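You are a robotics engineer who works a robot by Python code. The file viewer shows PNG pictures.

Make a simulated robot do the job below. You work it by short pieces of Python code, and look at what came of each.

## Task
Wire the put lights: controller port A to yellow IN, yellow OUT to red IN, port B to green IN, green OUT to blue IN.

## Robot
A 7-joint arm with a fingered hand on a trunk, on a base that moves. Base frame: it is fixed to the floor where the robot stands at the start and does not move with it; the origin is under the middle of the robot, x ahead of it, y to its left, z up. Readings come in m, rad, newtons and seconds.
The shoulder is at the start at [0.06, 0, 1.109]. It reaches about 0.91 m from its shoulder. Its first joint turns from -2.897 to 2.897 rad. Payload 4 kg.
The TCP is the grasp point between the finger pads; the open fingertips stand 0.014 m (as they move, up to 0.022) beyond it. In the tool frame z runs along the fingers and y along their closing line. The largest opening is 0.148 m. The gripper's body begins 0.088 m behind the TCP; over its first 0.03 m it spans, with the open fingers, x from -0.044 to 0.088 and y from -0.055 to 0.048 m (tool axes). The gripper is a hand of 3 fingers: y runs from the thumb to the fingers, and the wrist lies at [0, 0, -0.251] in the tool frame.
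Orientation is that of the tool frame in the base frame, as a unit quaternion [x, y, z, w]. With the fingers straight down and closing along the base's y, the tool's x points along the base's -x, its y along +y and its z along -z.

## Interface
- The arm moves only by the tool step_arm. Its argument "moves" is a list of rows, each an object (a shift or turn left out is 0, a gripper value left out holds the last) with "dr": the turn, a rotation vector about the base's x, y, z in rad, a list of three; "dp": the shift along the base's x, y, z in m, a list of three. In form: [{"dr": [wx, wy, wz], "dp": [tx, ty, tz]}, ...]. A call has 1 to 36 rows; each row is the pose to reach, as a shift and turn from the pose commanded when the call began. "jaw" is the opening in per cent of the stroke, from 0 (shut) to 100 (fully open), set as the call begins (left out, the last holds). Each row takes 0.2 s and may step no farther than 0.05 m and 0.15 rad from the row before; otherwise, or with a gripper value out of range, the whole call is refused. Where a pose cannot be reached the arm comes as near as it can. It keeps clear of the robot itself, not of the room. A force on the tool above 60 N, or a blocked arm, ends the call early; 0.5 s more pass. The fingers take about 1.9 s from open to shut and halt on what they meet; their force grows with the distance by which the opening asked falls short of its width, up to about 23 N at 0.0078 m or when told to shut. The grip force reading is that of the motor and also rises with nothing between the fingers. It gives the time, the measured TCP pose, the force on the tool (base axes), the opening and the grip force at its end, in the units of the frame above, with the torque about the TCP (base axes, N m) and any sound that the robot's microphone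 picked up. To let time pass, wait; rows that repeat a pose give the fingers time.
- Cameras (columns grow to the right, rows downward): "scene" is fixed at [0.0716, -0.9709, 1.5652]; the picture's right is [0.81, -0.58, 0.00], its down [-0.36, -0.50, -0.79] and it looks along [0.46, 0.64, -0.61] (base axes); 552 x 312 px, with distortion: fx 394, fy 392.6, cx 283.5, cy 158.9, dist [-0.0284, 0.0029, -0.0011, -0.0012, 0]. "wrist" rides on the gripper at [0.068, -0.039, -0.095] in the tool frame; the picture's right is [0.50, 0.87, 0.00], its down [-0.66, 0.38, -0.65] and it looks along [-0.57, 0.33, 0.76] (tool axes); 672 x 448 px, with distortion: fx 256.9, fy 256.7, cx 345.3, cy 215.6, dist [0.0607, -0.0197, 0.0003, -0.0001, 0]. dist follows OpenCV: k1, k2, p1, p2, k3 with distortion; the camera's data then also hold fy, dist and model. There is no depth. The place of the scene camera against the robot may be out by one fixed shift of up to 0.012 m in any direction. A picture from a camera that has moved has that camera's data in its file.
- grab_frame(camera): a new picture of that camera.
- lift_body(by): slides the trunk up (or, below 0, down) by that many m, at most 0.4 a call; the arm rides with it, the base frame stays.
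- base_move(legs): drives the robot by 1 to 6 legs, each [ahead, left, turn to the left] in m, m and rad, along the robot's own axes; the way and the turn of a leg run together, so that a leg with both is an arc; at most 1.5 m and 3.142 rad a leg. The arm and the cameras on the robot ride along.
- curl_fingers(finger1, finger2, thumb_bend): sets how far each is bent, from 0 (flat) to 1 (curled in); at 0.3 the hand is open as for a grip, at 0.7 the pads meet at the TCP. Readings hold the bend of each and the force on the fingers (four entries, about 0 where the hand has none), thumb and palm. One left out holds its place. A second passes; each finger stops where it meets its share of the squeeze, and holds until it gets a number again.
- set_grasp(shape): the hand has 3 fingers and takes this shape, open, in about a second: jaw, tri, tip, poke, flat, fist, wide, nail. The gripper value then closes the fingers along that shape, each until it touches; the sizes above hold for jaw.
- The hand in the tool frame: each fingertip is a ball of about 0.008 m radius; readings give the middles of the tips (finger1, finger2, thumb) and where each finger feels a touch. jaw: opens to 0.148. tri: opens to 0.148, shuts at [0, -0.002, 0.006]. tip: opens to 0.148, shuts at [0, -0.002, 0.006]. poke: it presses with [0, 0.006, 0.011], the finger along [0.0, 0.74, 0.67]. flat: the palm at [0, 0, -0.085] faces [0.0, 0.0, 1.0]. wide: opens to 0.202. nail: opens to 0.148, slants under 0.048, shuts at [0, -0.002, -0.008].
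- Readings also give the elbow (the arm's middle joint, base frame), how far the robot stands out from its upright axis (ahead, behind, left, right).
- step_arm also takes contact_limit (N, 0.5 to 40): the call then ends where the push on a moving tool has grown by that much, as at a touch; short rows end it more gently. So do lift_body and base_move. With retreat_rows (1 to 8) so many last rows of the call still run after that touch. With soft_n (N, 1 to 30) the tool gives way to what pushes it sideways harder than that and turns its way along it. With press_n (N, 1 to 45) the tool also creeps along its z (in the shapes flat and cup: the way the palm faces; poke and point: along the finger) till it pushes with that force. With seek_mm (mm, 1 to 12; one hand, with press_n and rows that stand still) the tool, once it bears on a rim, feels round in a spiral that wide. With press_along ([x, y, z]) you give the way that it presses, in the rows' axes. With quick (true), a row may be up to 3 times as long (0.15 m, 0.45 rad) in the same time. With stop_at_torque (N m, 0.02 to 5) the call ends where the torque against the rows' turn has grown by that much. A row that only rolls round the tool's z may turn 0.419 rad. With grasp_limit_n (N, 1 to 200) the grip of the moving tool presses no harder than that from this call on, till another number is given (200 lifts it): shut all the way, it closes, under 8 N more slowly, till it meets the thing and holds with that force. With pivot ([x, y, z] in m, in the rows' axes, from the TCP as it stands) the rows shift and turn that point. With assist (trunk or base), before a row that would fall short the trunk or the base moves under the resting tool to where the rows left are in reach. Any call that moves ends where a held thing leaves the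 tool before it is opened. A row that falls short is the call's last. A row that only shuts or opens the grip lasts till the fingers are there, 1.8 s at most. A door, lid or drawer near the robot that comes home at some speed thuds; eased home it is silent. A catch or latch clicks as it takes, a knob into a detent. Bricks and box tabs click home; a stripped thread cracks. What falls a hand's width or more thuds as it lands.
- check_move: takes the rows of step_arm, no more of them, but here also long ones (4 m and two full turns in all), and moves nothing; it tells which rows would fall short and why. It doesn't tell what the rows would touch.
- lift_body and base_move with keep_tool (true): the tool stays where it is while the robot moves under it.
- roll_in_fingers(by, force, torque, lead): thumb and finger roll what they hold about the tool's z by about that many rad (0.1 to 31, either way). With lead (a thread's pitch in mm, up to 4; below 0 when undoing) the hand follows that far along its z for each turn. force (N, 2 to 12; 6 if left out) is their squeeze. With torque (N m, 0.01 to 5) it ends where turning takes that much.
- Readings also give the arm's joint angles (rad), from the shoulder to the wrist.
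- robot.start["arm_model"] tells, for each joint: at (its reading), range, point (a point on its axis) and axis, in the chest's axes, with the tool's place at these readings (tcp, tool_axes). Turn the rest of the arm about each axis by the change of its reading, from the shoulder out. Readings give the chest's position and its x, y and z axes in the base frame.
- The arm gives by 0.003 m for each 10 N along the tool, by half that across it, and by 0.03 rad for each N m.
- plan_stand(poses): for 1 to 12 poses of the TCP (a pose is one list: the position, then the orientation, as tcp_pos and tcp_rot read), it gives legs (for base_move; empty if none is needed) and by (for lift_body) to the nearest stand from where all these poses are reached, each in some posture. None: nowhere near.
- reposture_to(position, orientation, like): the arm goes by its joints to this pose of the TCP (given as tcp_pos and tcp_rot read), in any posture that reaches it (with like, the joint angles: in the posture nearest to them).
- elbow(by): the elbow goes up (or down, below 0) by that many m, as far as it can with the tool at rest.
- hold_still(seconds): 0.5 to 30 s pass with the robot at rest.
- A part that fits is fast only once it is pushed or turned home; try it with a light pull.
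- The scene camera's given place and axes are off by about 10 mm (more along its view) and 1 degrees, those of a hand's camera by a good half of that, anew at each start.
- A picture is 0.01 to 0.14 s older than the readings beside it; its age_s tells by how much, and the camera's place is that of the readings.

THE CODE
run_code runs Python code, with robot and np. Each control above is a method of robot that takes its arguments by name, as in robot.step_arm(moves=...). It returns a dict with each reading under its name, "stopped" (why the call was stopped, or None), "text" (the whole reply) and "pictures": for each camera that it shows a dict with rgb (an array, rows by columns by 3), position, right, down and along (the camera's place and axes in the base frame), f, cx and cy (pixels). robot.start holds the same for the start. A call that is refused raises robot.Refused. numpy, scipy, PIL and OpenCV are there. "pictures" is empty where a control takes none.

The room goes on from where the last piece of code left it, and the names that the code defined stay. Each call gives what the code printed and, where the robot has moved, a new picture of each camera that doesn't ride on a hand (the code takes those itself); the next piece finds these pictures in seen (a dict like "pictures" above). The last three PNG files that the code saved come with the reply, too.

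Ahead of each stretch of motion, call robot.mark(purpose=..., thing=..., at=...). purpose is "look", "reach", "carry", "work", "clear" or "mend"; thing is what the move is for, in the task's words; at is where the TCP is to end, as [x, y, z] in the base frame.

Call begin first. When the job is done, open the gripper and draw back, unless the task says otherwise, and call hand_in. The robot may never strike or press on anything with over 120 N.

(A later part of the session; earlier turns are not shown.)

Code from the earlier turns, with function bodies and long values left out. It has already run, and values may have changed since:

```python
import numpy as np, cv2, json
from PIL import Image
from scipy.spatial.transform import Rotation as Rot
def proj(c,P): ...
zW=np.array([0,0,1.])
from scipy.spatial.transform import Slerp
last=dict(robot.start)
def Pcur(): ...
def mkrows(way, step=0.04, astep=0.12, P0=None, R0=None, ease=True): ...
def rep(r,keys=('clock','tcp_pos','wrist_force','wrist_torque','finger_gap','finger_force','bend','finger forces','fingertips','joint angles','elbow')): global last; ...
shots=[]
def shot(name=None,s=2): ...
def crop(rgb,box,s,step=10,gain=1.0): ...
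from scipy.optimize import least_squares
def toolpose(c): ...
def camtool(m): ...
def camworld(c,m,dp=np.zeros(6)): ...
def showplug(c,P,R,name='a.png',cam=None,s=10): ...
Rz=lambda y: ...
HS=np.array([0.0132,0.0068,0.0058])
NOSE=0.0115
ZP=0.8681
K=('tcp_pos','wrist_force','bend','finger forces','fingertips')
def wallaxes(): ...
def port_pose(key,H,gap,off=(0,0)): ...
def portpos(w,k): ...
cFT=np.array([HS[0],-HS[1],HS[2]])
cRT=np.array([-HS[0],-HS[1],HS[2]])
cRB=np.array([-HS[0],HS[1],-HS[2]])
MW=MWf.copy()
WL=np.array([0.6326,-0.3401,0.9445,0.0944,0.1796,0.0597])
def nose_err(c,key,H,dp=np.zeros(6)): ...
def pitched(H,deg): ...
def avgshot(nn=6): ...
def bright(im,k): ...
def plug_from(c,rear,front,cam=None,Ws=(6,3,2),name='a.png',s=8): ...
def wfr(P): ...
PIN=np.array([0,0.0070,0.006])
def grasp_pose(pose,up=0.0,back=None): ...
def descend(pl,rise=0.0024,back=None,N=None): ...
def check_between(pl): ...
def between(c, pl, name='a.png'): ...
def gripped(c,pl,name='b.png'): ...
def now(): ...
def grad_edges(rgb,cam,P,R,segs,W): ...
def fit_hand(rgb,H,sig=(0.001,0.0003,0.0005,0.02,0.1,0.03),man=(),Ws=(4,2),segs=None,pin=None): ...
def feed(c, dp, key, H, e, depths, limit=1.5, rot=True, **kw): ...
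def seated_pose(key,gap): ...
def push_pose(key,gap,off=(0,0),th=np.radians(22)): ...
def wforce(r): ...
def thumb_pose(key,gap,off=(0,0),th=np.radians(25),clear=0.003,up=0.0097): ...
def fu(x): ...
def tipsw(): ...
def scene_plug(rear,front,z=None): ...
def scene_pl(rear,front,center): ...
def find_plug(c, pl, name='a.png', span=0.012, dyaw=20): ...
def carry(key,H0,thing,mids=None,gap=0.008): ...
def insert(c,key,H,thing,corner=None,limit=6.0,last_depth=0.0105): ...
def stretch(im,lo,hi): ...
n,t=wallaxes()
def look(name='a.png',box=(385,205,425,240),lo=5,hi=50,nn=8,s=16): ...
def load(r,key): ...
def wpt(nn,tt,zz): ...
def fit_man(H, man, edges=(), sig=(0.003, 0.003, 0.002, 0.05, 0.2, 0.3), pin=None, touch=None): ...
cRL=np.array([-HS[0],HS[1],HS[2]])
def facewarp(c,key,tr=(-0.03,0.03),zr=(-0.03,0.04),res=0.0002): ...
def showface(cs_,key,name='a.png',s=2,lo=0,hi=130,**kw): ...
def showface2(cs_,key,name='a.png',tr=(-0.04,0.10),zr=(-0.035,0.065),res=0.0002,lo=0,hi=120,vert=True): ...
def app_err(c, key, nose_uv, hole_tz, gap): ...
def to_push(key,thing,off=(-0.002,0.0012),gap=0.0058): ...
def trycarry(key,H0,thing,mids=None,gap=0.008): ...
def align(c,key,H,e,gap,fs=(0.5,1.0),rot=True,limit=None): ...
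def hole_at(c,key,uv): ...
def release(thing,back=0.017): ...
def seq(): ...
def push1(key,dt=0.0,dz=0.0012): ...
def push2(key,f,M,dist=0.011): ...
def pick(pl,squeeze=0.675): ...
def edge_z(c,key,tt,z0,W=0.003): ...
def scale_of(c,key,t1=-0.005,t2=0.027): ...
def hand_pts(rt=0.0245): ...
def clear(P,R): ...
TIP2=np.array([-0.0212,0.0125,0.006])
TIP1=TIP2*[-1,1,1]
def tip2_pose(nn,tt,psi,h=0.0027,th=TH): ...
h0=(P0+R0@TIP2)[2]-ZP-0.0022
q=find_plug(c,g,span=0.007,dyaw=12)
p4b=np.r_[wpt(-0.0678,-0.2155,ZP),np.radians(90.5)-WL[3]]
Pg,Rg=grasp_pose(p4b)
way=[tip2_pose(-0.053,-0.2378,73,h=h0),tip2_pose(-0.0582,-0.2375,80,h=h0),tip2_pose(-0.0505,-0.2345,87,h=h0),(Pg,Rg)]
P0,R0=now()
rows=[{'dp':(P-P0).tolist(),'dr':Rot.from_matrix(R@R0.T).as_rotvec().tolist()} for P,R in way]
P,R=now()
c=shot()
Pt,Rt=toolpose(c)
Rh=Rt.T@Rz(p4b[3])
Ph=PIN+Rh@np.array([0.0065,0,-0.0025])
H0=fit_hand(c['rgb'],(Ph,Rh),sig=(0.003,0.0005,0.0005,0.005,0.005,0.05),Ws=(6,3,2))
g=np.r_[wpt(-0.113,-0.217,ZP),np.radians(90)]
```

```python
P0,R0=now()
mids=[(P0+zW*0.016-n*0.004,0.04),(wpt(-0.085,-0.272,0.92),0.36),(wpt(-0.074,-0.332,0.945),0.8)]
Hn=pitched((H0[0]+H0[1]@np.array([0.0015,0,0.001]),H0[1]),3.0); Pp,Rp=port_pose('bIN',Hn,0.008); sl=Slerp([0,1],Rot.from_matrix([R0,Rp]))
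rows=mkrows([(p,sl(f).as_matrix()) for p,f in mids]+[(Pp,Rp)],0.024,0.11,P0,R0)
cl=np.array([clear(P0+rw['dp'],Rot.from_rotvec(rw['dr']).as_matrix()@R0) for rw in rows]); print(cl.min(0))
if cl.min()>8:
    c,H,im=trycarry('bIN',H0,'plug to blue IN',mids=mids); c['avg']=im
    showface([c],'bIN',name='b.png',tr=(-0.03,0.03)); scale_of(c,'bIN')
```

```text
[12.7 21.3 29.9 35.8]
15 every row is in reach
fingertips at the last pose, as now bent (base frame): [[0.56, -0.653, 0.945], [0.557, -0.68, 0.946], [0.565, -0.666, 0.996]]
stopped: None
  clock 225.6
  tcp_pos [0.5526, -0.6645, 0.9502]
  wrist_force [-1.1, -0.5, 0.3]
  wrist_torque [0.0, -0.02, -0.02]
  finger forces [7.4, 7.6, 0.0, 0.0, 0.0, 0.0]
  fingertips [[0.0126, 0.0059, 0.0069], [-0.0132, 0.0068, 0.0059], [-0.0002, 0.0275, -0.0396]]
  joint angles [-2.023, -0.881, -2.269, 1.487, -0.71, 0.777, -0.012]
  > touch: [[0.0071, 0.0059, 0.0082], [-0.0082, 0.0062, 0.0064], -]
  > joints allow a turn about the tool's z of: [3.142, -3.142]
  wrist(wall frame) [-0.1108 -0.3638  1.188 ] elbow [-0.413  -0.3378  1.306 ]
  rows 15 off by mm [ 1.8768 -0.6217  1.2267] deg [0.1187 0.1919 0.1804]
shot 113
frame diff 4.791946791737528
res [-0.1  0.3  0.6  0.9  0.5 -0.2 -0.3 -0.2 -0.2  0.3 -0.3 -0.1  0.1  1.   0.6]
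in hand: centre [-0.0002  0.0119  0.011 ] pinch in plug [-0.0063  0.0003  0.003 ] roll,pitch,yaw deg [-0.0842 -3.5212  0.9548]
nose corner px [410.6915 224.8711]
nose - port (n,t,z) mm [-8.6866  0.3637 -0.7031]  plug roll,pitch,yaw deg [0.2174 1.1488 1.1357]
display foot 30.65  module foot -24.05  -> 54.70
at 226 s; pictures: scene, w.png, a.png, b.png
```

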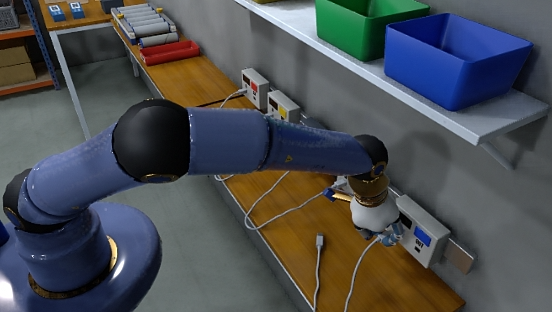

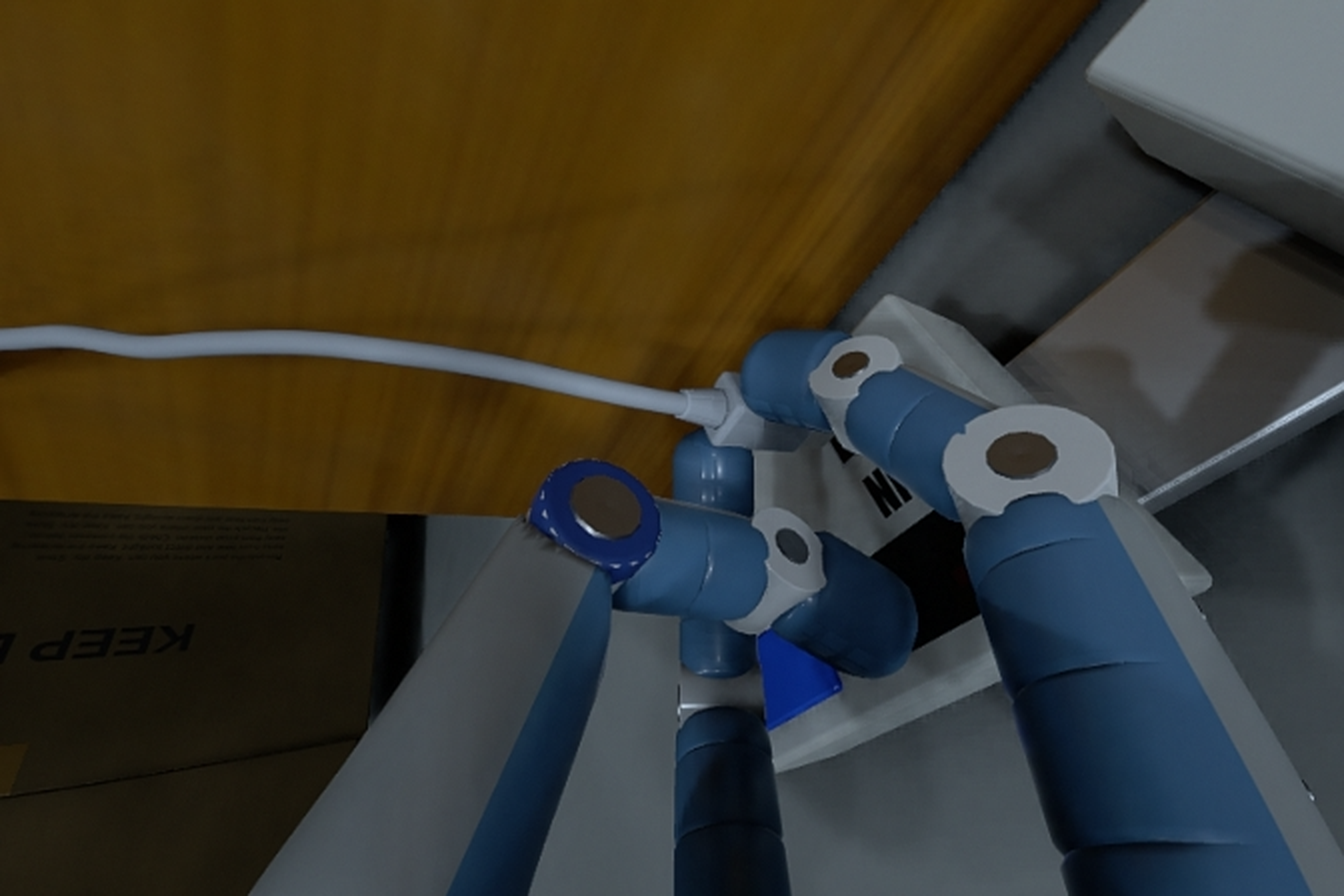

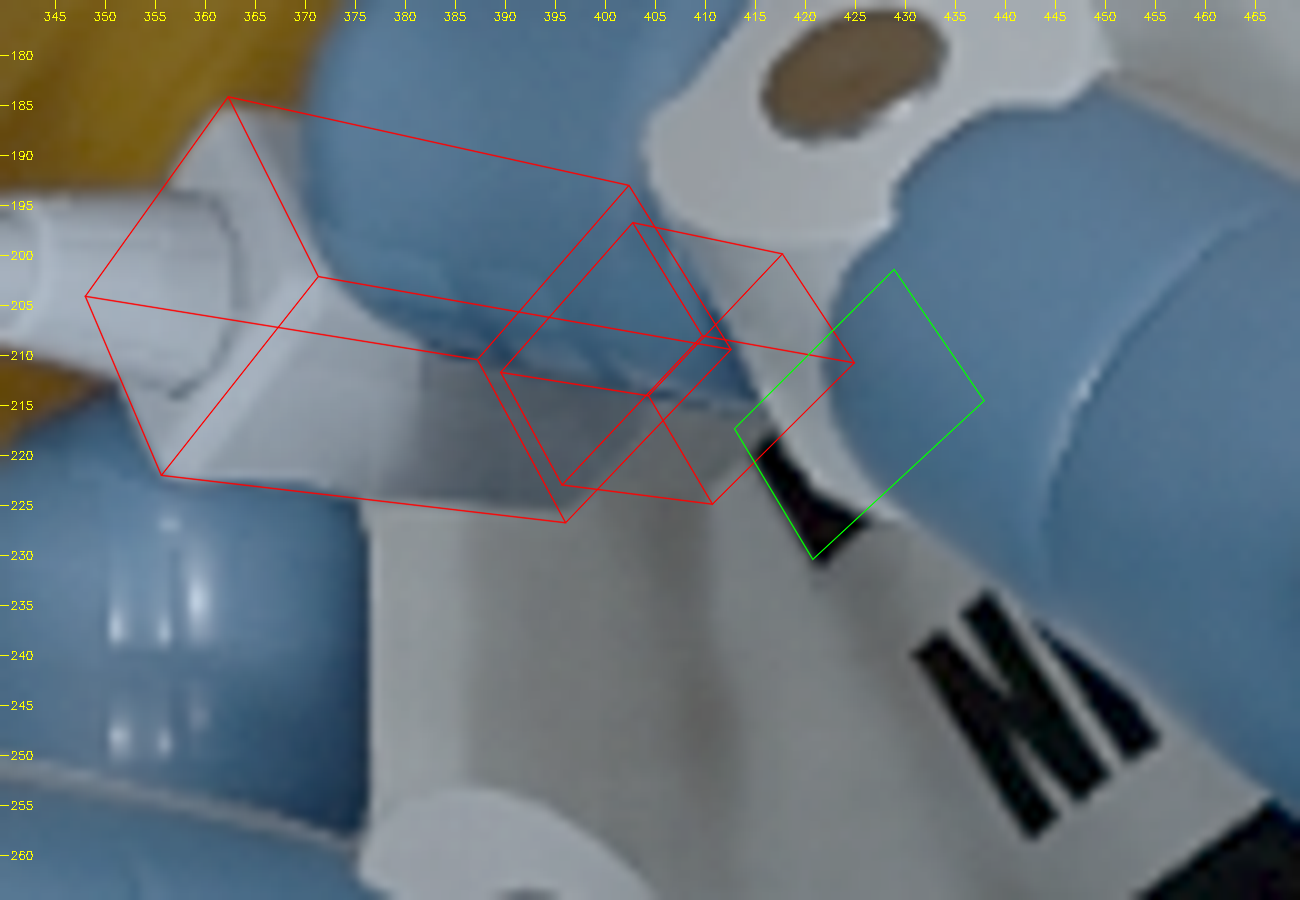

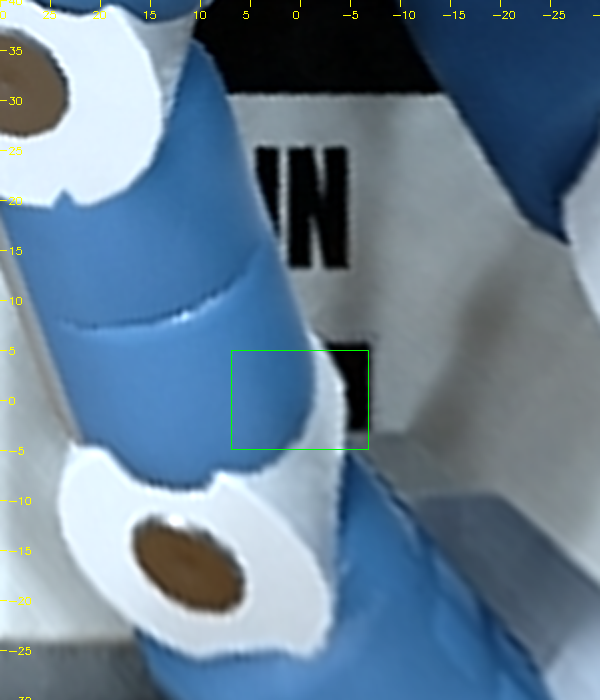

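```python
e=app_err(c,'bIN',(410.3,223.8),hole_at(c,'bIN',(421.6,231.3)),9.3)
align(c,'bIN',H,e,0.0026)
c=look(box=(385,205,430,240),lo=3,hi=70,s=14); nose_err(c,'bIN',H); scale_of(c,'bIN')
showface([c],'bIN',name='b.png',tr=(-0.025,0.01),zr=(-0.012,0.027),s=5,lo=0,hi=60)
```

```text
hole corner [-6.6749  5.7469]
apparent [-3.8779 -8.7624] slope [0.6098 0.662 ] gap 9.3 -> error t,z [ 1.1433 -2.1063]
stopped: None
  tcp_pos [0.5588, -0.6663, 0.952]
  wrist_force [0.1, 0.8, 0.2]
  bend [0.67, 0.66, 1.0]
  finger forces [7.4, 7.5, 0.0, 0.0, 0.0, 0.0]
  fingertips [[0.0126, 0.0059, 0.0069], [-0.0132, 0.0068, 0.0059], [-0.0002, 0.0275, -0.0396]]
  > touch: [[0.0069, 0.0057, 0.0073], [-0.0078, 0.0056, 0.0069], -]
  > joints allow a turn about the tool's z of: [3.142, -3.316]
  wrist(wall frame) [-0.1116 -0.3629  1.1871] elbow [-0.4149 -0.3416  1.303 ]
  force n,t,z [0.  0.8 0.2]
shot 114
frame diff 5.707746510062358
nose - port (n,t,z) mm [-2.9297 -2.4656  1.0415]  plug roll,pitch,yaw deg [ 0.0709 -0.0034 -0.1645]
display foot 30.10  module foot -24.40  -> 54.50
at 226 s; pictures: scene, a.png, b.png
```

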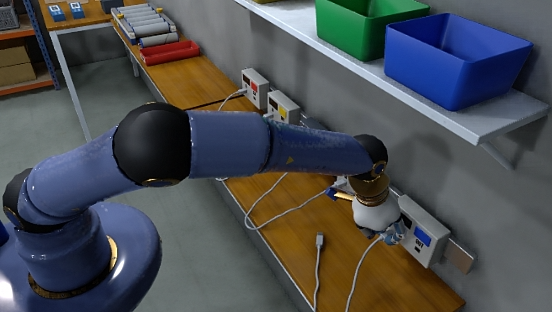

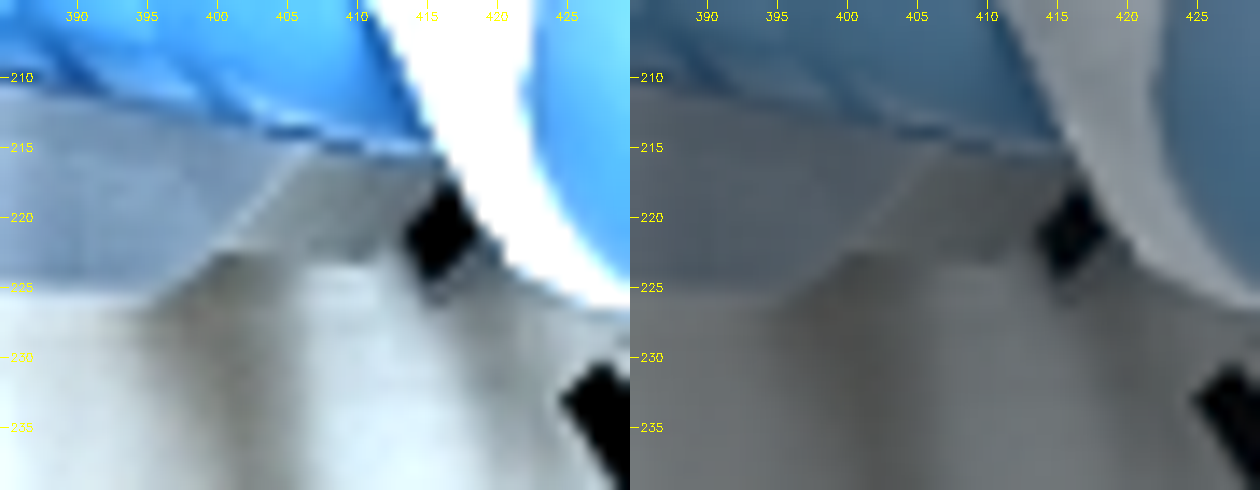

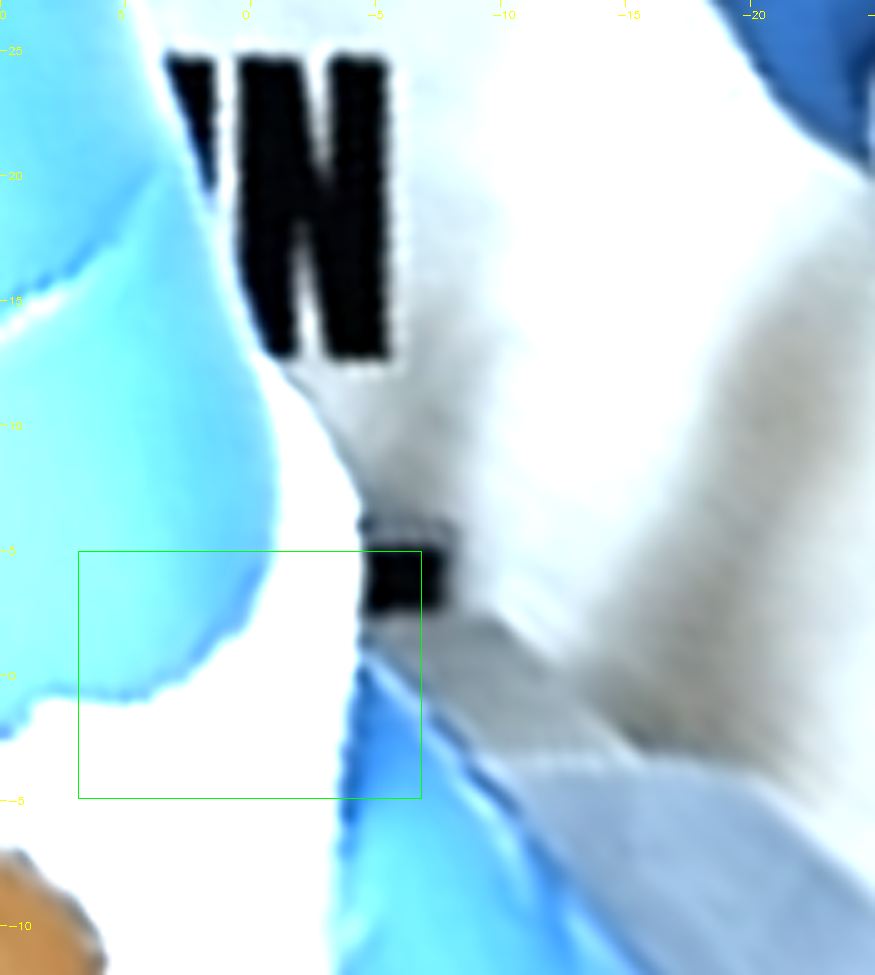

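```python
robot.mark(purpose='work',thing='plug into blue IN',at=(Pcur()+n*0.009).tolist())
b=t*0.0004+zW*0.0003
rows=[{'dp':(b+n*d).tolist()} for d in (0.0012,0.0027,0.0042,0.0056,0.007)]
r=rep(robot.step_arm(moves=rows,contact_limit=2.8),K); wforce(r)
c=look(box=(385,205,430,240),lo=3,hi=60,s=14); nose_err(c,'bIN',H)
showface([c],'bIN',name='b.png',tr=(-0.025,0.01),zr=(-0.012,0.027),s=5,lo=0,hi=60)
```

```text
stopped: None
  tcp_pos [0.5649, -0.6669, 0.9514]
  wrist_force [-2.7, -0.2, 0.8]
  bend [0.67, 0.67, 1.0]
  finger forces [7.8, 7.9, 0.0, 0.0, 0.1, 0.0]
  fingertips [[0.0128, 0.0036, 0.0058], [-0.0134, 0.0049, 0.0051], [-0.0002, 0.0275, -0.0396]]
  > touch: [[0.0073, 0.005, 0.0063], [-0.0082, 0.0036, 0.0053], -]
  > joints allow a turn about the tool's z of: [3.142, -3.316]
  wrist(wall frame) [-0.1045 -0.3619  1.187 ] elbow [-0.4094 -0.3407  1.2991]
  force n,t,z [-2.7 -0.5  0.8]
shot 115
frame diff 1.2040262719671202
nose - port (n,t,z) mm [ 4.7827 -0.8537  0.3368]  plug roll,pitch,yaw deg [ 0.0378  0.0204 -0.0424]
at 228 s; pictures: scene, a.png, b.png
```

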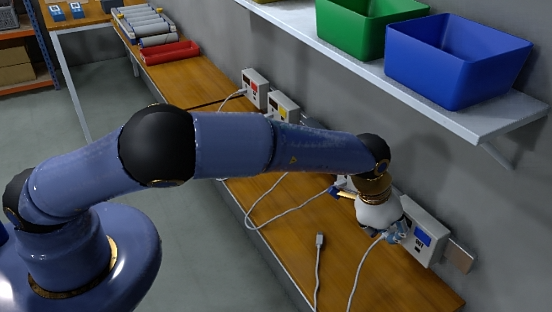

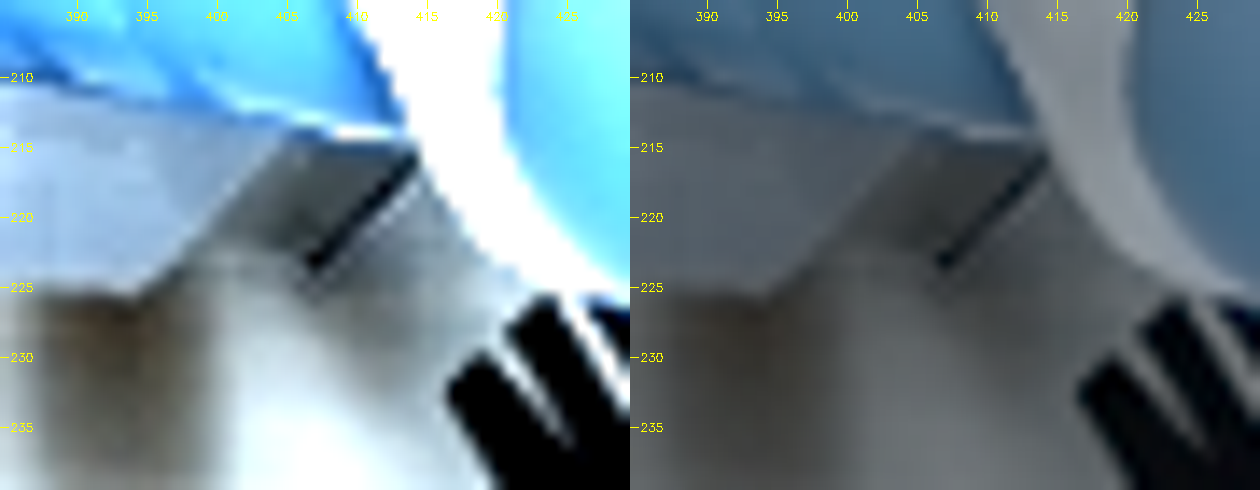

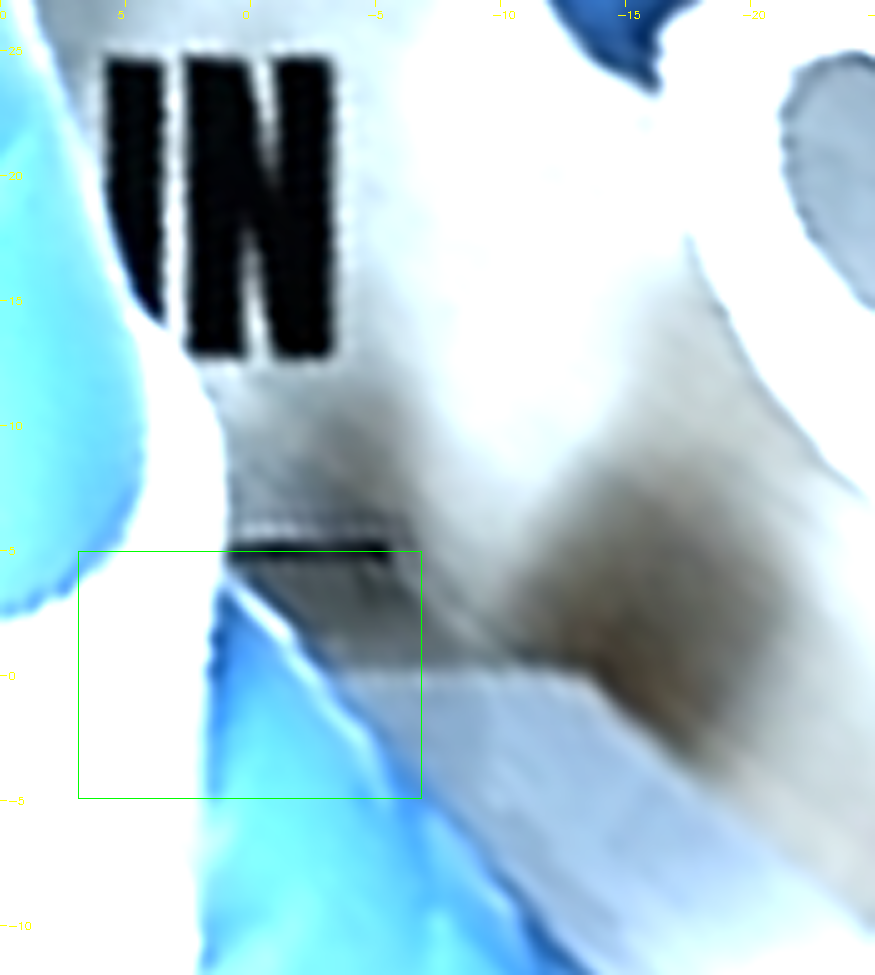

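```python
rows=[{'dp':(n*d+zW*0.0003).tolist()} for d in (0.002,0.004,0.0055,0.0066)]
r=rep(robot.step_arm(moves=rows,contact_limit=4.0),K); wforce(r); tipsw()
c=look(box=(380,205,425,240),lo=3,hi=60,s=14)
```

```text
stopped: None
  tcp_pos [0.5698, -0.6681, 0.951]
  wrist_force [-4.8, -0.2, 1.3]
  bend [0.68, 0.67, 1.0]
  finger forces [8.1, 8.3, 0.0, 0.1, 0.0, 0.1]
  fingertips [[0.0122, 0.0033, 0.0054], [-0.0141, 0.0026, 0.0063], [-0.0002, 0.0275, -0.0396]]
  > touch: [[0.007, 0.003, 0.0068], [-0.0087, 0.0024, 0.0056], -]
  > joints allow a turn about the tool's z of: [3.142, -3.316]
  wrist(wall frame) [-0.0989 -0.3633  1.1874] elbow [-0.4052 -0.3405  1.2952]
  force n,t,z [-4.8 -0.7  1.3]
tips mid [-0.0246 -0.3623  0.0024]
shot 116
frame diff 2.7157538796768708
at 229 s; pictures: scene, a.png
```

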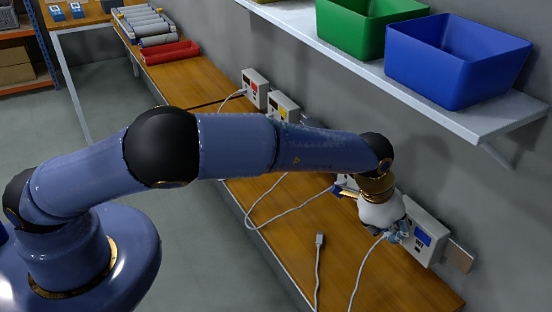

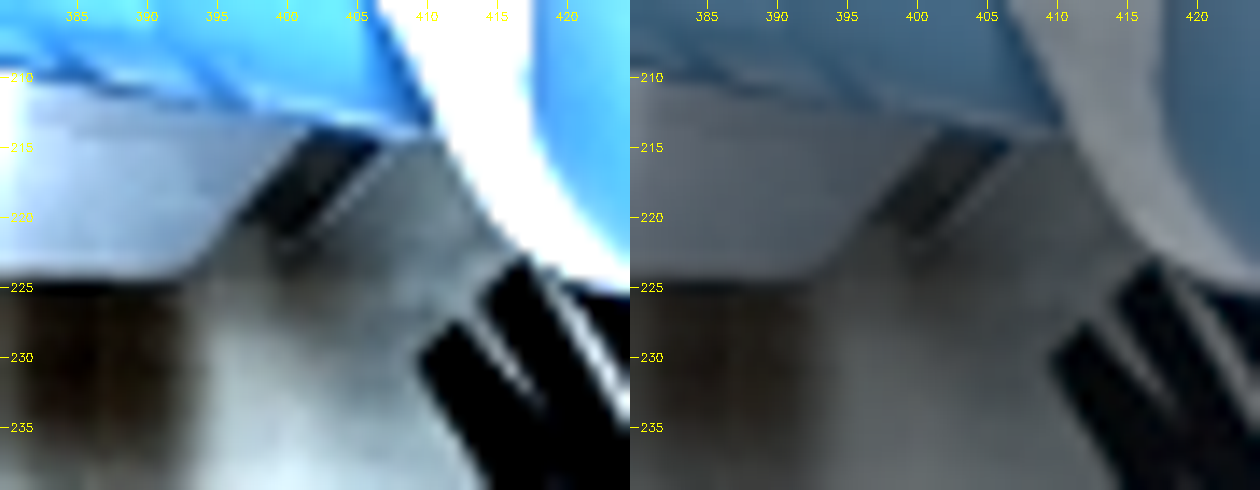

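```python
c=to_push('bIN','push plug home in blue IN',off=(-0.0018,0.0008),gap=0.0048)
print(wfr(Pcur()))
```

```text
stopped: None
  tcp_pos [0.5718, -0.6679, 0.9512]
  wrist_force [-0.8, 0.3, 1.0]
  bend [0.62, 0.62, 1.0]
  finger forces [0.0, 0.0, 0.0, 0.1, 0.0, 0.1]
  fingertips [[0.0196, 0.0109, 0.0059], [-0.0214, 0.0115, 0.0054], [-0.0004, 0.0288, -0.0394]]
  > mean force: [-1.43, -0.23, 0.3]
  wrist(wall frame) [-0.0965 -0.362   1.1862] elbow [-0.4029 -0.3402  1.2939]
stopped: None
  clock 230.7
  tcp_pos [0.5503, -0.6656, 0.9489]
  wrist_force [0.4, -1.2, 0.1]
  wrist_torque [-0.01, -0.01, -0.02]
  finger forces [0.0, 0.1, 0.1, 0.0, 0.0, 0.0]
  fingertips [[0.0196, 0.0109, 0.0059], [-0.0202, 0.0111, 0.0061], [0.0003, 0.0282, -0.0381]]
  joint angles [-1.885, -0.829, -2.248, 1.735, -0.843, 0.391, 0.103]
  > joints allow a turn about the tool's z of: [3.316, -3.316]
  wrist(wall frame) [-0.1676 -0.3629  1.159 ] elbow [-0.4498 -0.3489  1.3207]
  rows 3 off by mm [-0.905   0.4711  0.674 ] deg [-0.2585 -0.1345 -0.2451]
  force n,t,z [ 0.5 -1.2  0.1]
shot 117
frame diff 1.6214070914824263
[-0.0502 -0.361   0.9489]
at 231 s; pictures: scene, a.png
```

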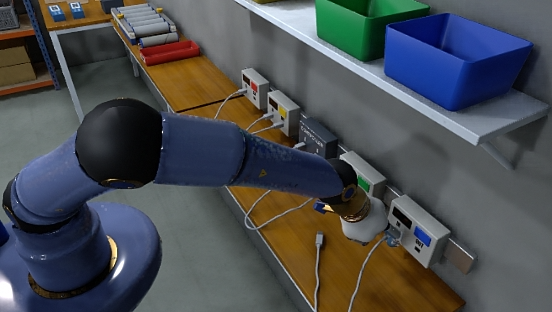

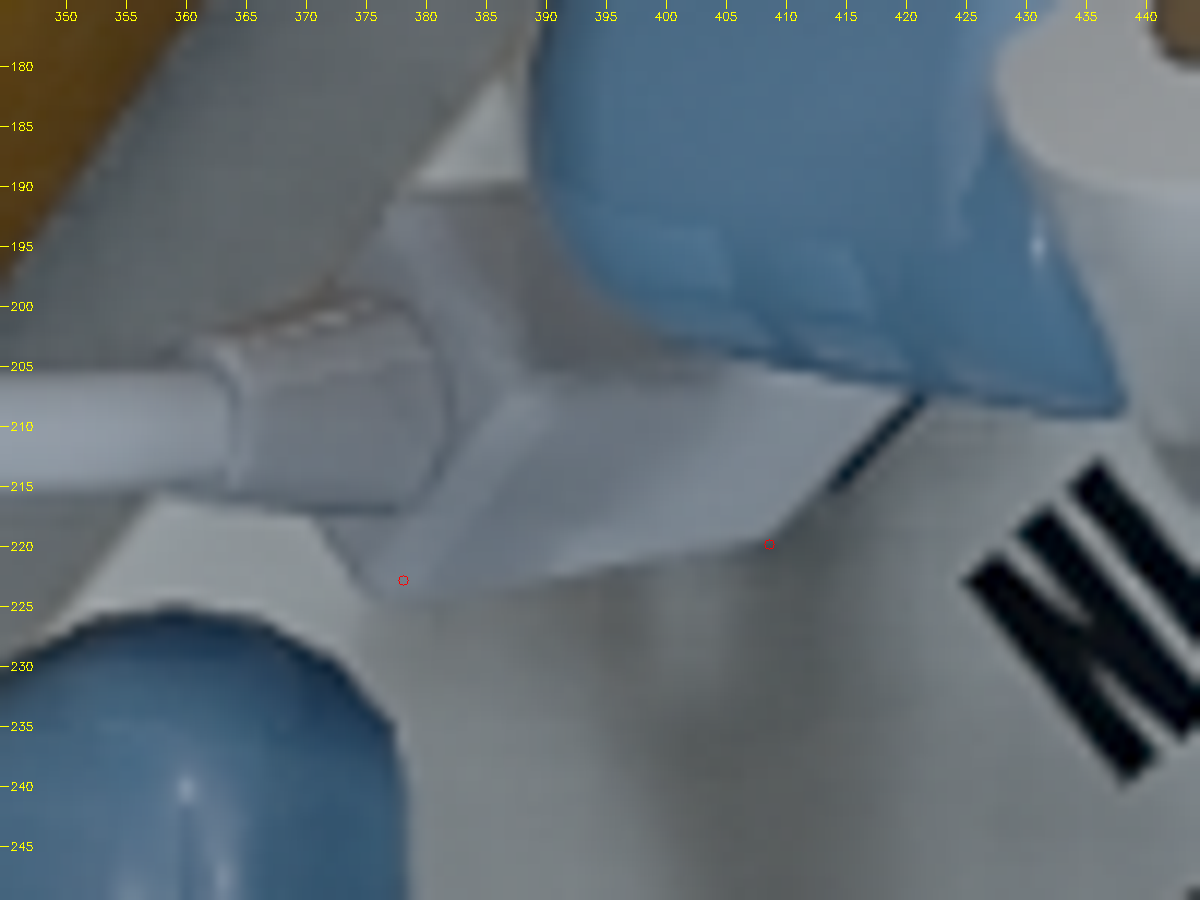

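```python
r,f,M=push1('bIN',dz=0.0010)
if 'snap' not in r['text'] and 8<-f[0]<19 and abs(f[1])<3 and abs(f[2])<4: r=push2('bIN',f,M)
```

```text
stopped: None
  tcp_pos [0.5504, -0.6656, 0.9489]
  wrist_force [-0.1, -0.2, -0.5]
  bend [0.71, 0.71, 1.0]
  finger forces [0.0, 0.1, 0.0, 0.0, 0.0, 0.1]
  fingertips [[0.0061, 0.0011, 0.0056], [-0.0057, 0.0008, 0.0056], [0.0006, 0.0279, -0.0401]]
  > mean force: [0.48, -0.25, 0.21]
  wrist(wall frame) [-0.167  -0.3633  1.1596] elbow [-0.4497 -0.3492  1.3203]
  force n,t,z [ 0.5 -0.2  0.2]
tips mid [-0.0457 -0.3605 -0.    ]
stopped: None
  tcp_pos [0.5632, -0.6682, 0.9495]
  wrist_force [-0.9, 0.6, 0.4]
  bend [0.7, 0.7, 1.0]
  finger forces [0.0, 2.2, 0.0, 0.0, 0.0, 0.0]
  fingertips [[0.0069, 0.004, 0.0048], [-0.007, 0.0031, 0.0045], [-0.0001, 0.0269, -0.0416]]
  > mean force: [-0.16, 0.14, 0.47]
  > touch: [-, [-0.0039, 0.0018, 0.0097], -]
  > joints allow a turn about the tool's z of: [3.316, -3.316]
  wrist(wall frame) [-0.1552 -0.363   1.1604] elbow [-0.4415 -0.3494  1.3146]
  force n,t,z [-0.2  0.1  0.5]
  moment on the tool about the nose: about t 0.008, about z -0.035  torque [0.0, -0.01, -0.03]
tips mid [-0.0317 -0.3618  0.0043]
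at 234 s; pictures: scene
```

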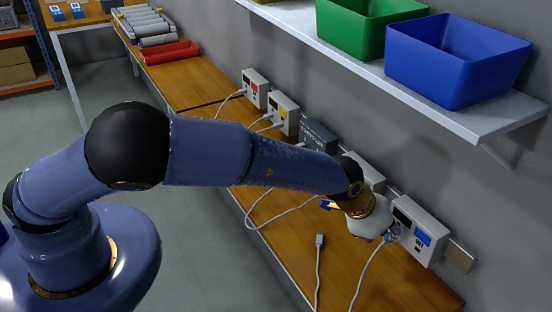

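```python
c=shot('w.png'); im=avgshot(6); c['avg']=im
Image.fromarray(crop(im,np.array((300,130,480,280)),7,gain=1.7)).save('a.png')
sc=seen['scene']['rgb']; Image.fromarray(crop(sc,np.array((340,200,430,290)),12,step=5,gain=1.3)).save('b.png')
```

```text
shot 118
frame diff 4.77680785856009
at 234 s; pictures: w.png, a.png, b.png
```

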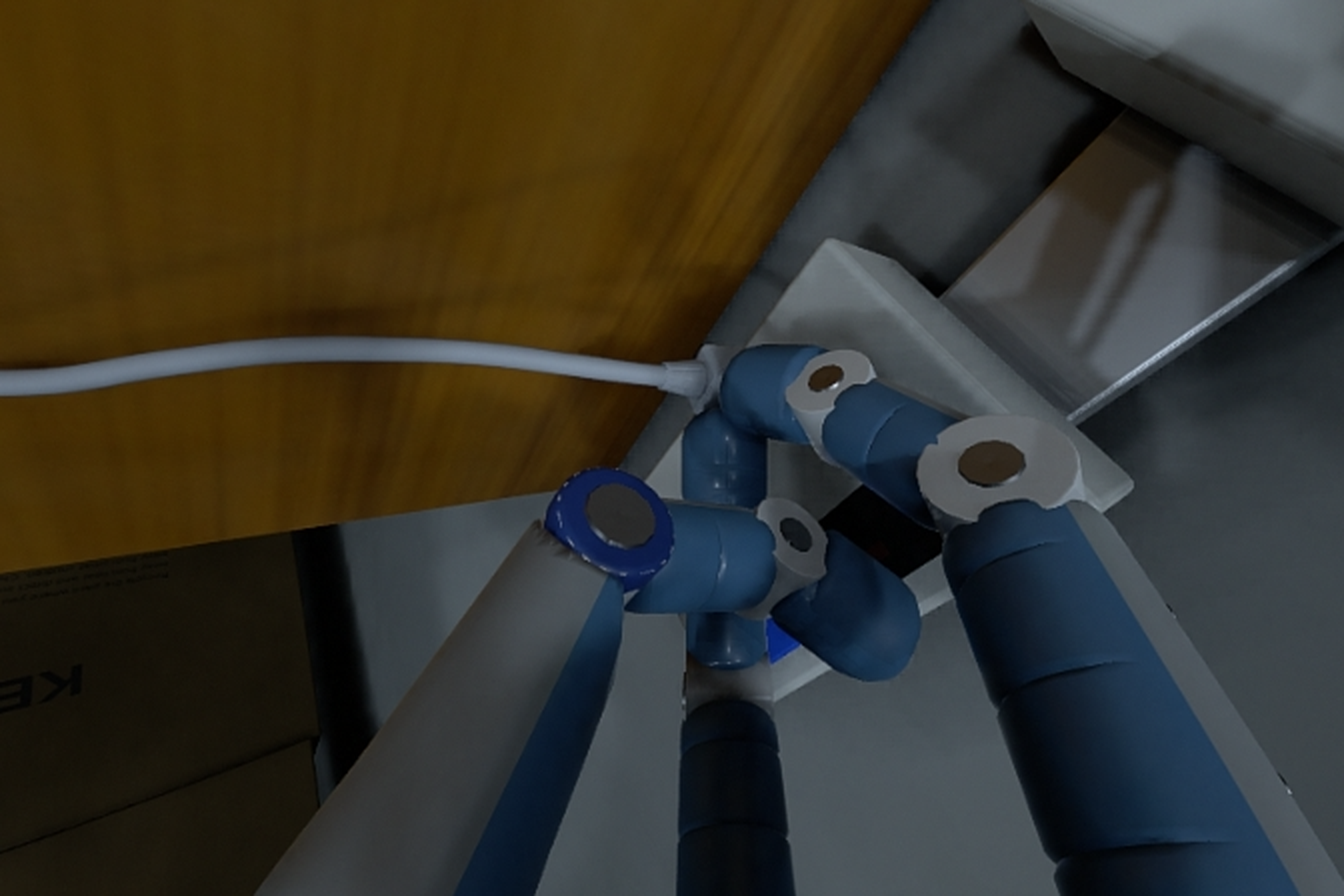

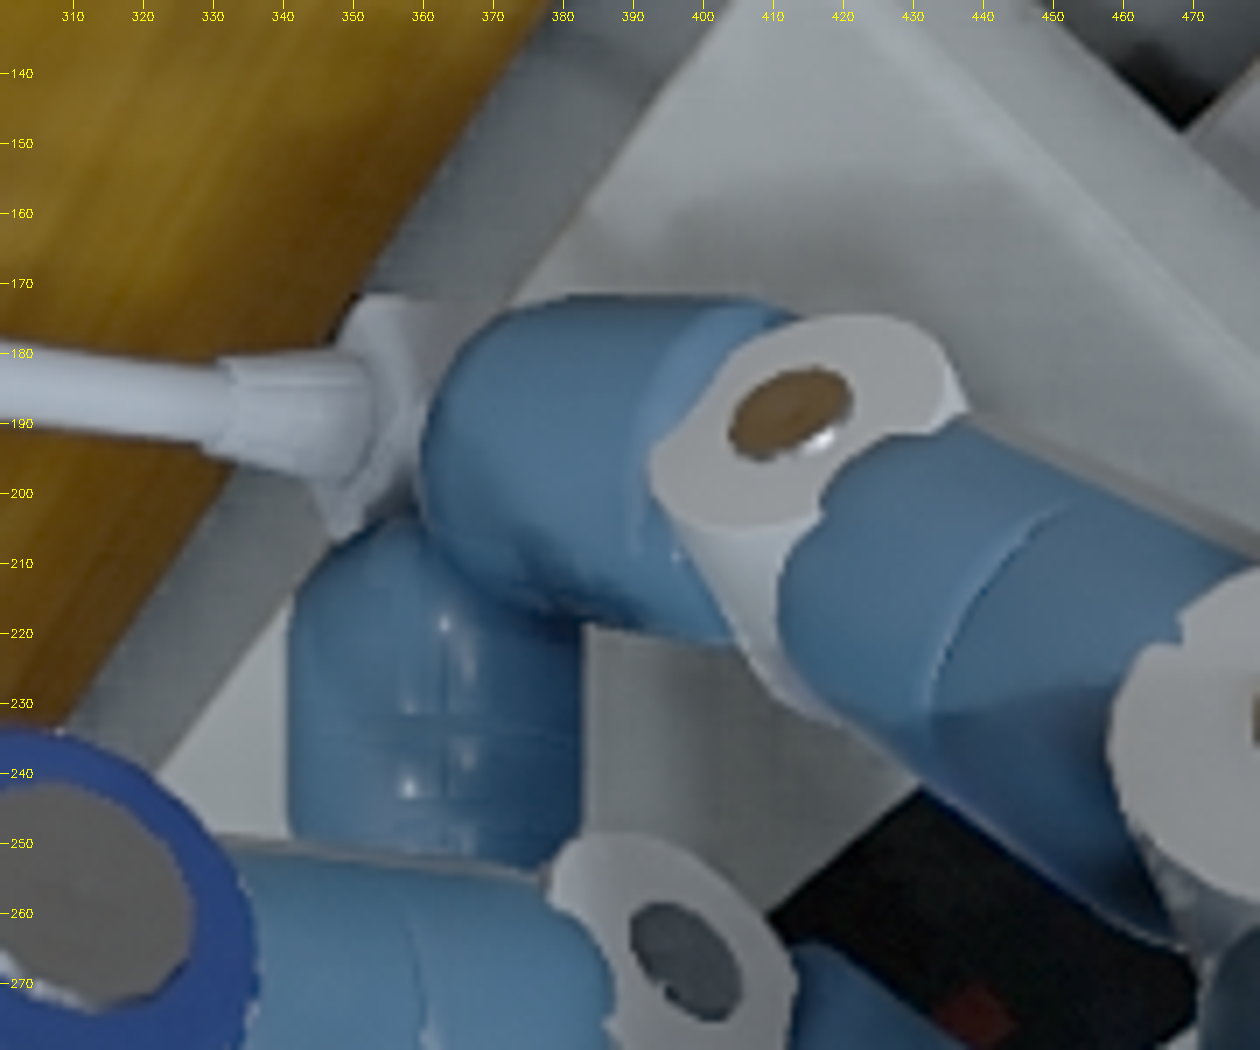

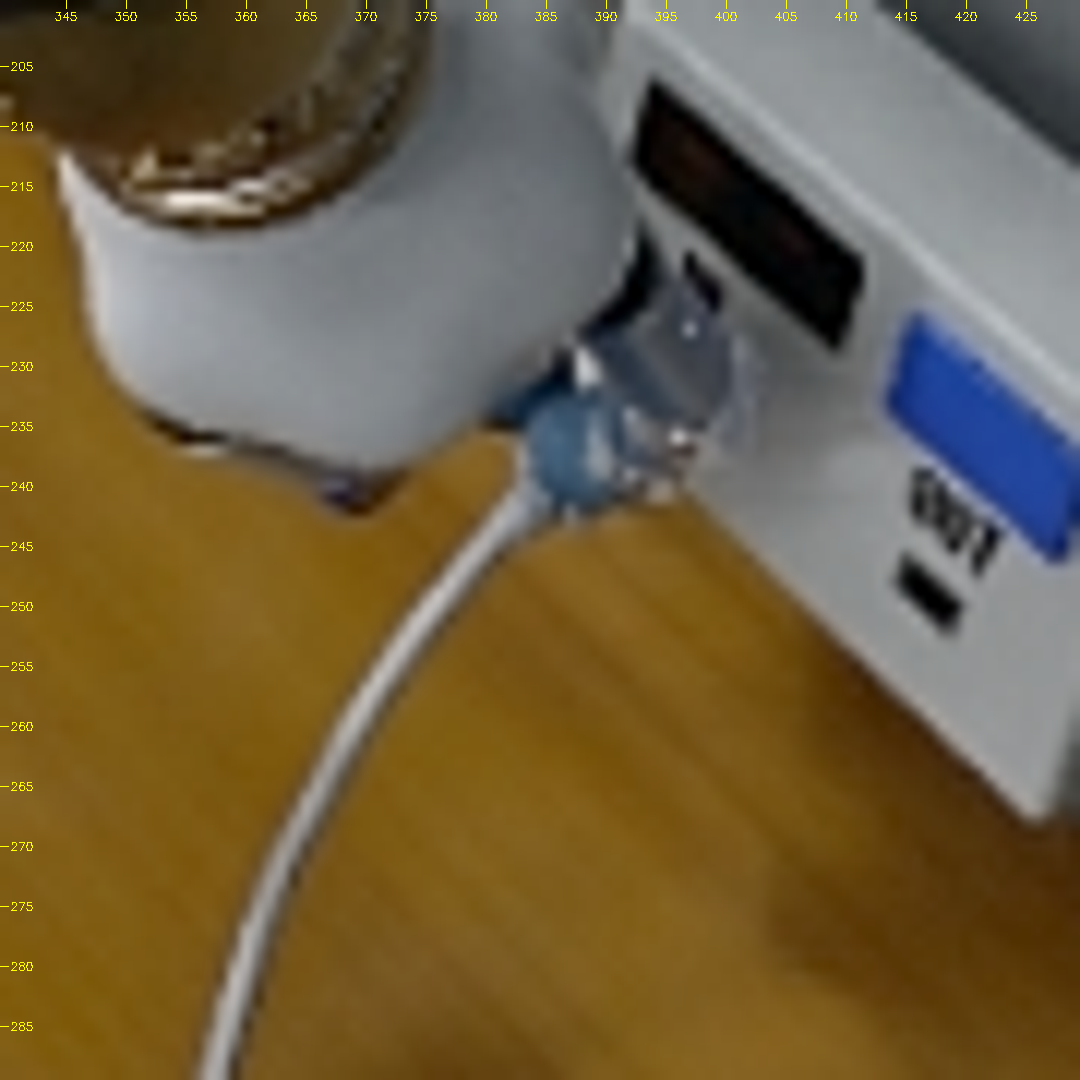

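```python
im=avgshot(12); c['avg']=im
Image.fromarray(crop(stretch(im,20,130),np.array((320,160,385,220)),18,step=5)).save('a.png')
print(r['text'])
P,R=now(); print(wfr(P)); print([np.round(wfr(P+R@np.array(f))-[0,-0.3592,0.945],4) for f in last['fingertips']]); print(wfr(portpos(WL,'bIN')))
```

```text
frame diff 1.5144092793367347
clock: 233.8
tcp_pos: [0.5632, -0.6682, 0.9495]
tcp_rot: [0.71, 0.644, 0.191, 0.211]
wrist_force: [-0.9, 0.6, 0.4]
mean force: [-0.16, 0.14, 0.47]
wrist_torque: [0.0, -0.01, -0.03]
finger_gap: 0.0375
finger_force: 1.4
shape: fingers
bend: [0.7, 0.7, 1.0]
finger forces: [0.0, 2.2, 0.0, 0.0, 0.0, 0.0]
fingertips: [[0.0069, 0.004, 0.0048], [-0.007, 0.0031, 0.0045], [-0.0001, 0.0269, -0.0416]]
touch: [-, [-0.0039, 0.0018, 0.0097], -]
joint angles: [-1.913, -0.852, -2.248, 1.686, -0.841, 0.419, 0.098]
elbow: [0.1434, -0.6111, 1.3144]
joints allow a turn about the tool's z of: [3.316, -3.316]
trunk travel left (down, up): [-0.544, 0.046]
robot x, y, heading: [-0.0298, -0.3678, -0.002]
stands out: [0.619, 0.304, 0.311, 0.347]
chest position: [-0.0342, -0.369, 1.11]
chest axes: [[1.0, 0.0007, 0.0], [-0.0007, 1.0, 0.0001], [0.0, -0.0001, 1.0]]
[-0.0376 -0.362   0.9528]
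[array([-0.0316,  0.0041,  0.006 ]), array([-0.0326, -0.0098,  0.0058]), array([-0.0379, -0.0027,  0.0574])]
[-0.     -0.3592  0.945 ]
at 234 s; pictures: a.png
```

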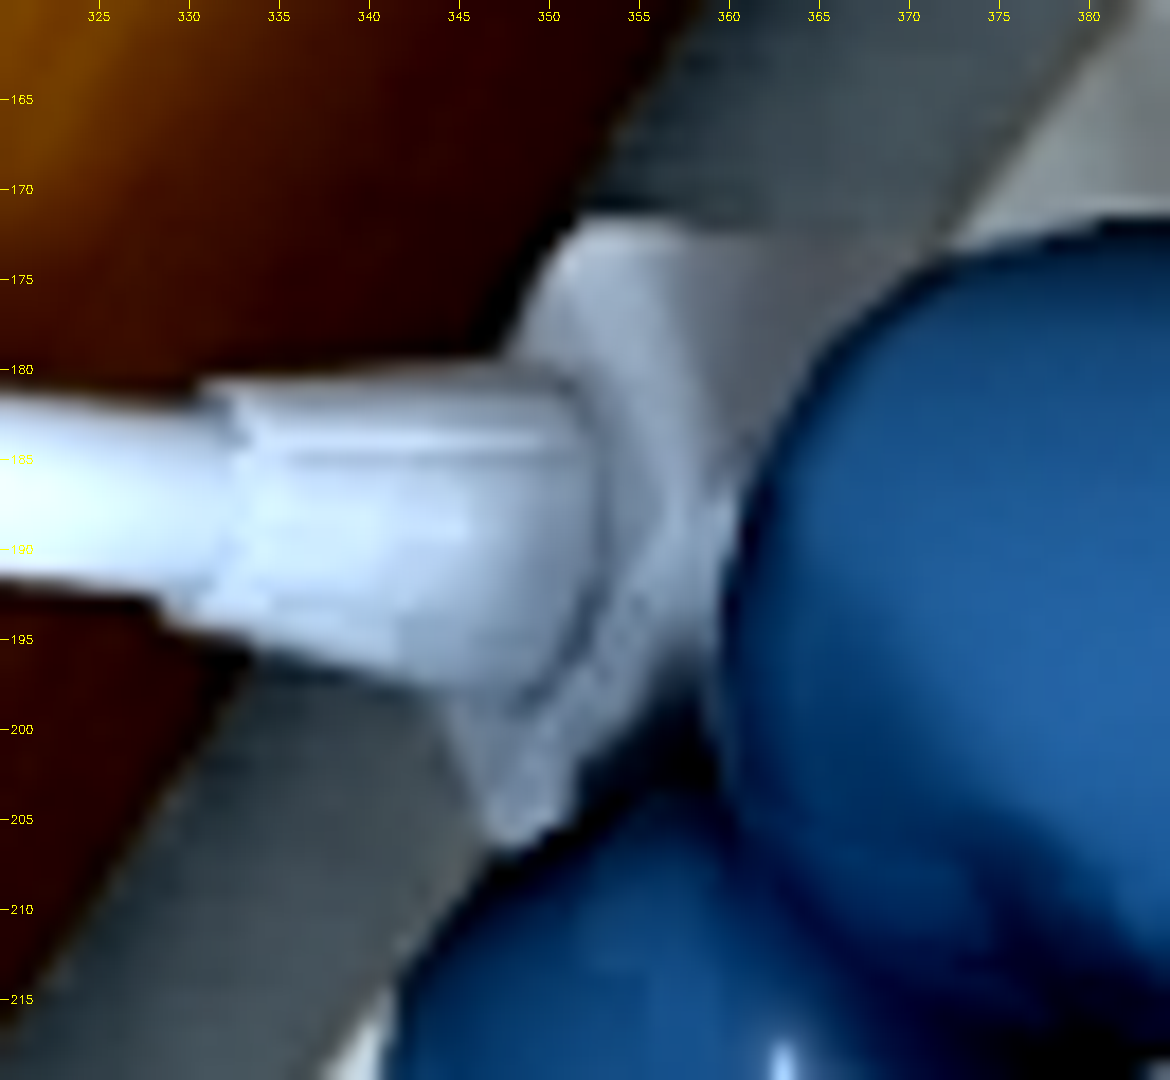

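```python
cw=camworld(c,MW)
# where the port lies in this picture: the module's lower left corner and the display
showface2([shots[117],c],'bIN',name='b.png',tr=(-0.10,0.04))
def fit_port_plug(c,key,man,edges,shift=(0,0,0),x0=None):
    cw=camworld(c,MW); n,t=wallaxes(); O=portpos(WL,key)+n*shift[0]+t*shift[1]+zW*shift[2]
    def pose(x):
        R=Rz(-WL[3])@Rot.from_rotvec(x[3:]).as_matrix(); mouth=O+t*x[1]+zW*x[2]; return mouth-R[:,0]*(HS[0]+NOSE-x[0]),R
    def fu(x):
        Q,RR=pose(x); out=[(proj(cw,Q+RR@np.array(v))[0]-uv)/0.6 for v,uv in man]
        for p,q,uv in edges:
            a_,b_=proj(cw,[Q+RR@np.array(p),Q+RR@np.array(q)]); d=(b_-a_)/np.linalg.norm(b_-a_); out.append([np.cross(d,np.array(uv)-a_)/0.5])
        return np.concatenate(out+[x[1:3]/0.0008,[x[3]/0.04]])
    so=least_squares(fu,np.array([0.004,0,0,0,0,0.]),x_scale=[1e-3]*3+[0.03]*3); print('res',np.round(so.fun,1)); print('depth, t, z mm',so.x[:3]*1000,'roll,pitch,yaw',np.degrees(so.x[3:])); return pose(so.x)
cFB=np.array([HS[0],HS[1],-HS[2]])
Pq,Rq=fit_port_plug(c,'bIN',[(cRT,(347.6,207.2)),(cRB,(352,171)),(cRL,(358.3,188.5)),(np.array([-HS[0]-0.0095,0,0]),(330,187.3))],[(cRB,cFB,(372,173))],shift=(0.0015,-0.0005,0.001))
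showplug(c,Pq,Rq,name='a.png',s=7); print(wfr(Pq))
P1,R1=fit_port_plug(shots[117],'bIN',[(cRT,(375.8,224.8)),(cFT,(408.8,219.6)),(cRB,(378,190.3)),(cRL,(388.8,206.3))],[(cRB,cFB,(389,189.5))],shift=(0.0015,-0.0005,0.001))
for i,k,rt,ft,rb in ((95,'B',(377,225.7),(410,220.5),(379.5,190)),(84,'rIN',(375.5,223.8),(408.5,217.5),(377.5,189)),(61,'yIN',(377,226.5),(407.5,223.3),(379,191.5))):
    fit_port_plug(shots[i],k,[(cRT,rt),(cFT,ft),(cRB,rb)],[],shift=(0,-0.001,0))
```

```text
res [-1.3 -0.4 -1.4 -0.2 -0.  -0.6  2.6  0.5 -0.9  1.1  0.1  0.9]
depth, t, z mm [1.8265 0.8723 0.0763] roll,pitch,yaw [  1.975  -13.0093   8.5035]
[-0.0205 -0.3621  0.9408]
res [-0.4 -0.4  0.7  0.4 -1.1 -0.9  1.   1.1  0.2 -0.5 -0.5 -0.1]
depth, t, z mm [ 4.0864 -0.395  -0.4327] roll,pitch,yaw [-0.3251 -2.6407  5.9361]
res [ 0.3 -0.6 -0.2  0.2 -0.2  0.4  0.4 -0.   0.1]
depth, t, z mm [ 3.3528  0.3162 -0.0019] roll,pitch,yaw [ 0.1767 -1.3628  4.8894]
res [ 0.5 -0.3 -0.2  0.1 -0.4  0.2  0.   0.3  0.5]
depth, t, z mm [5.1946 0.025  0.2193] roll,pitch,yaw [ 1.0934 -0.5131  6.3281]
res [-0.3  0.3  0.  -0.7  0.2 -0.1 -0.7  0.9 -0.5]
depth, t, z mm [ 5.5642 -0.5739  0.6931] roll,pitch,yaw [-1.0753 -0.5506  1.5148]
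at 234 s; pictures: b.png, a.png
```

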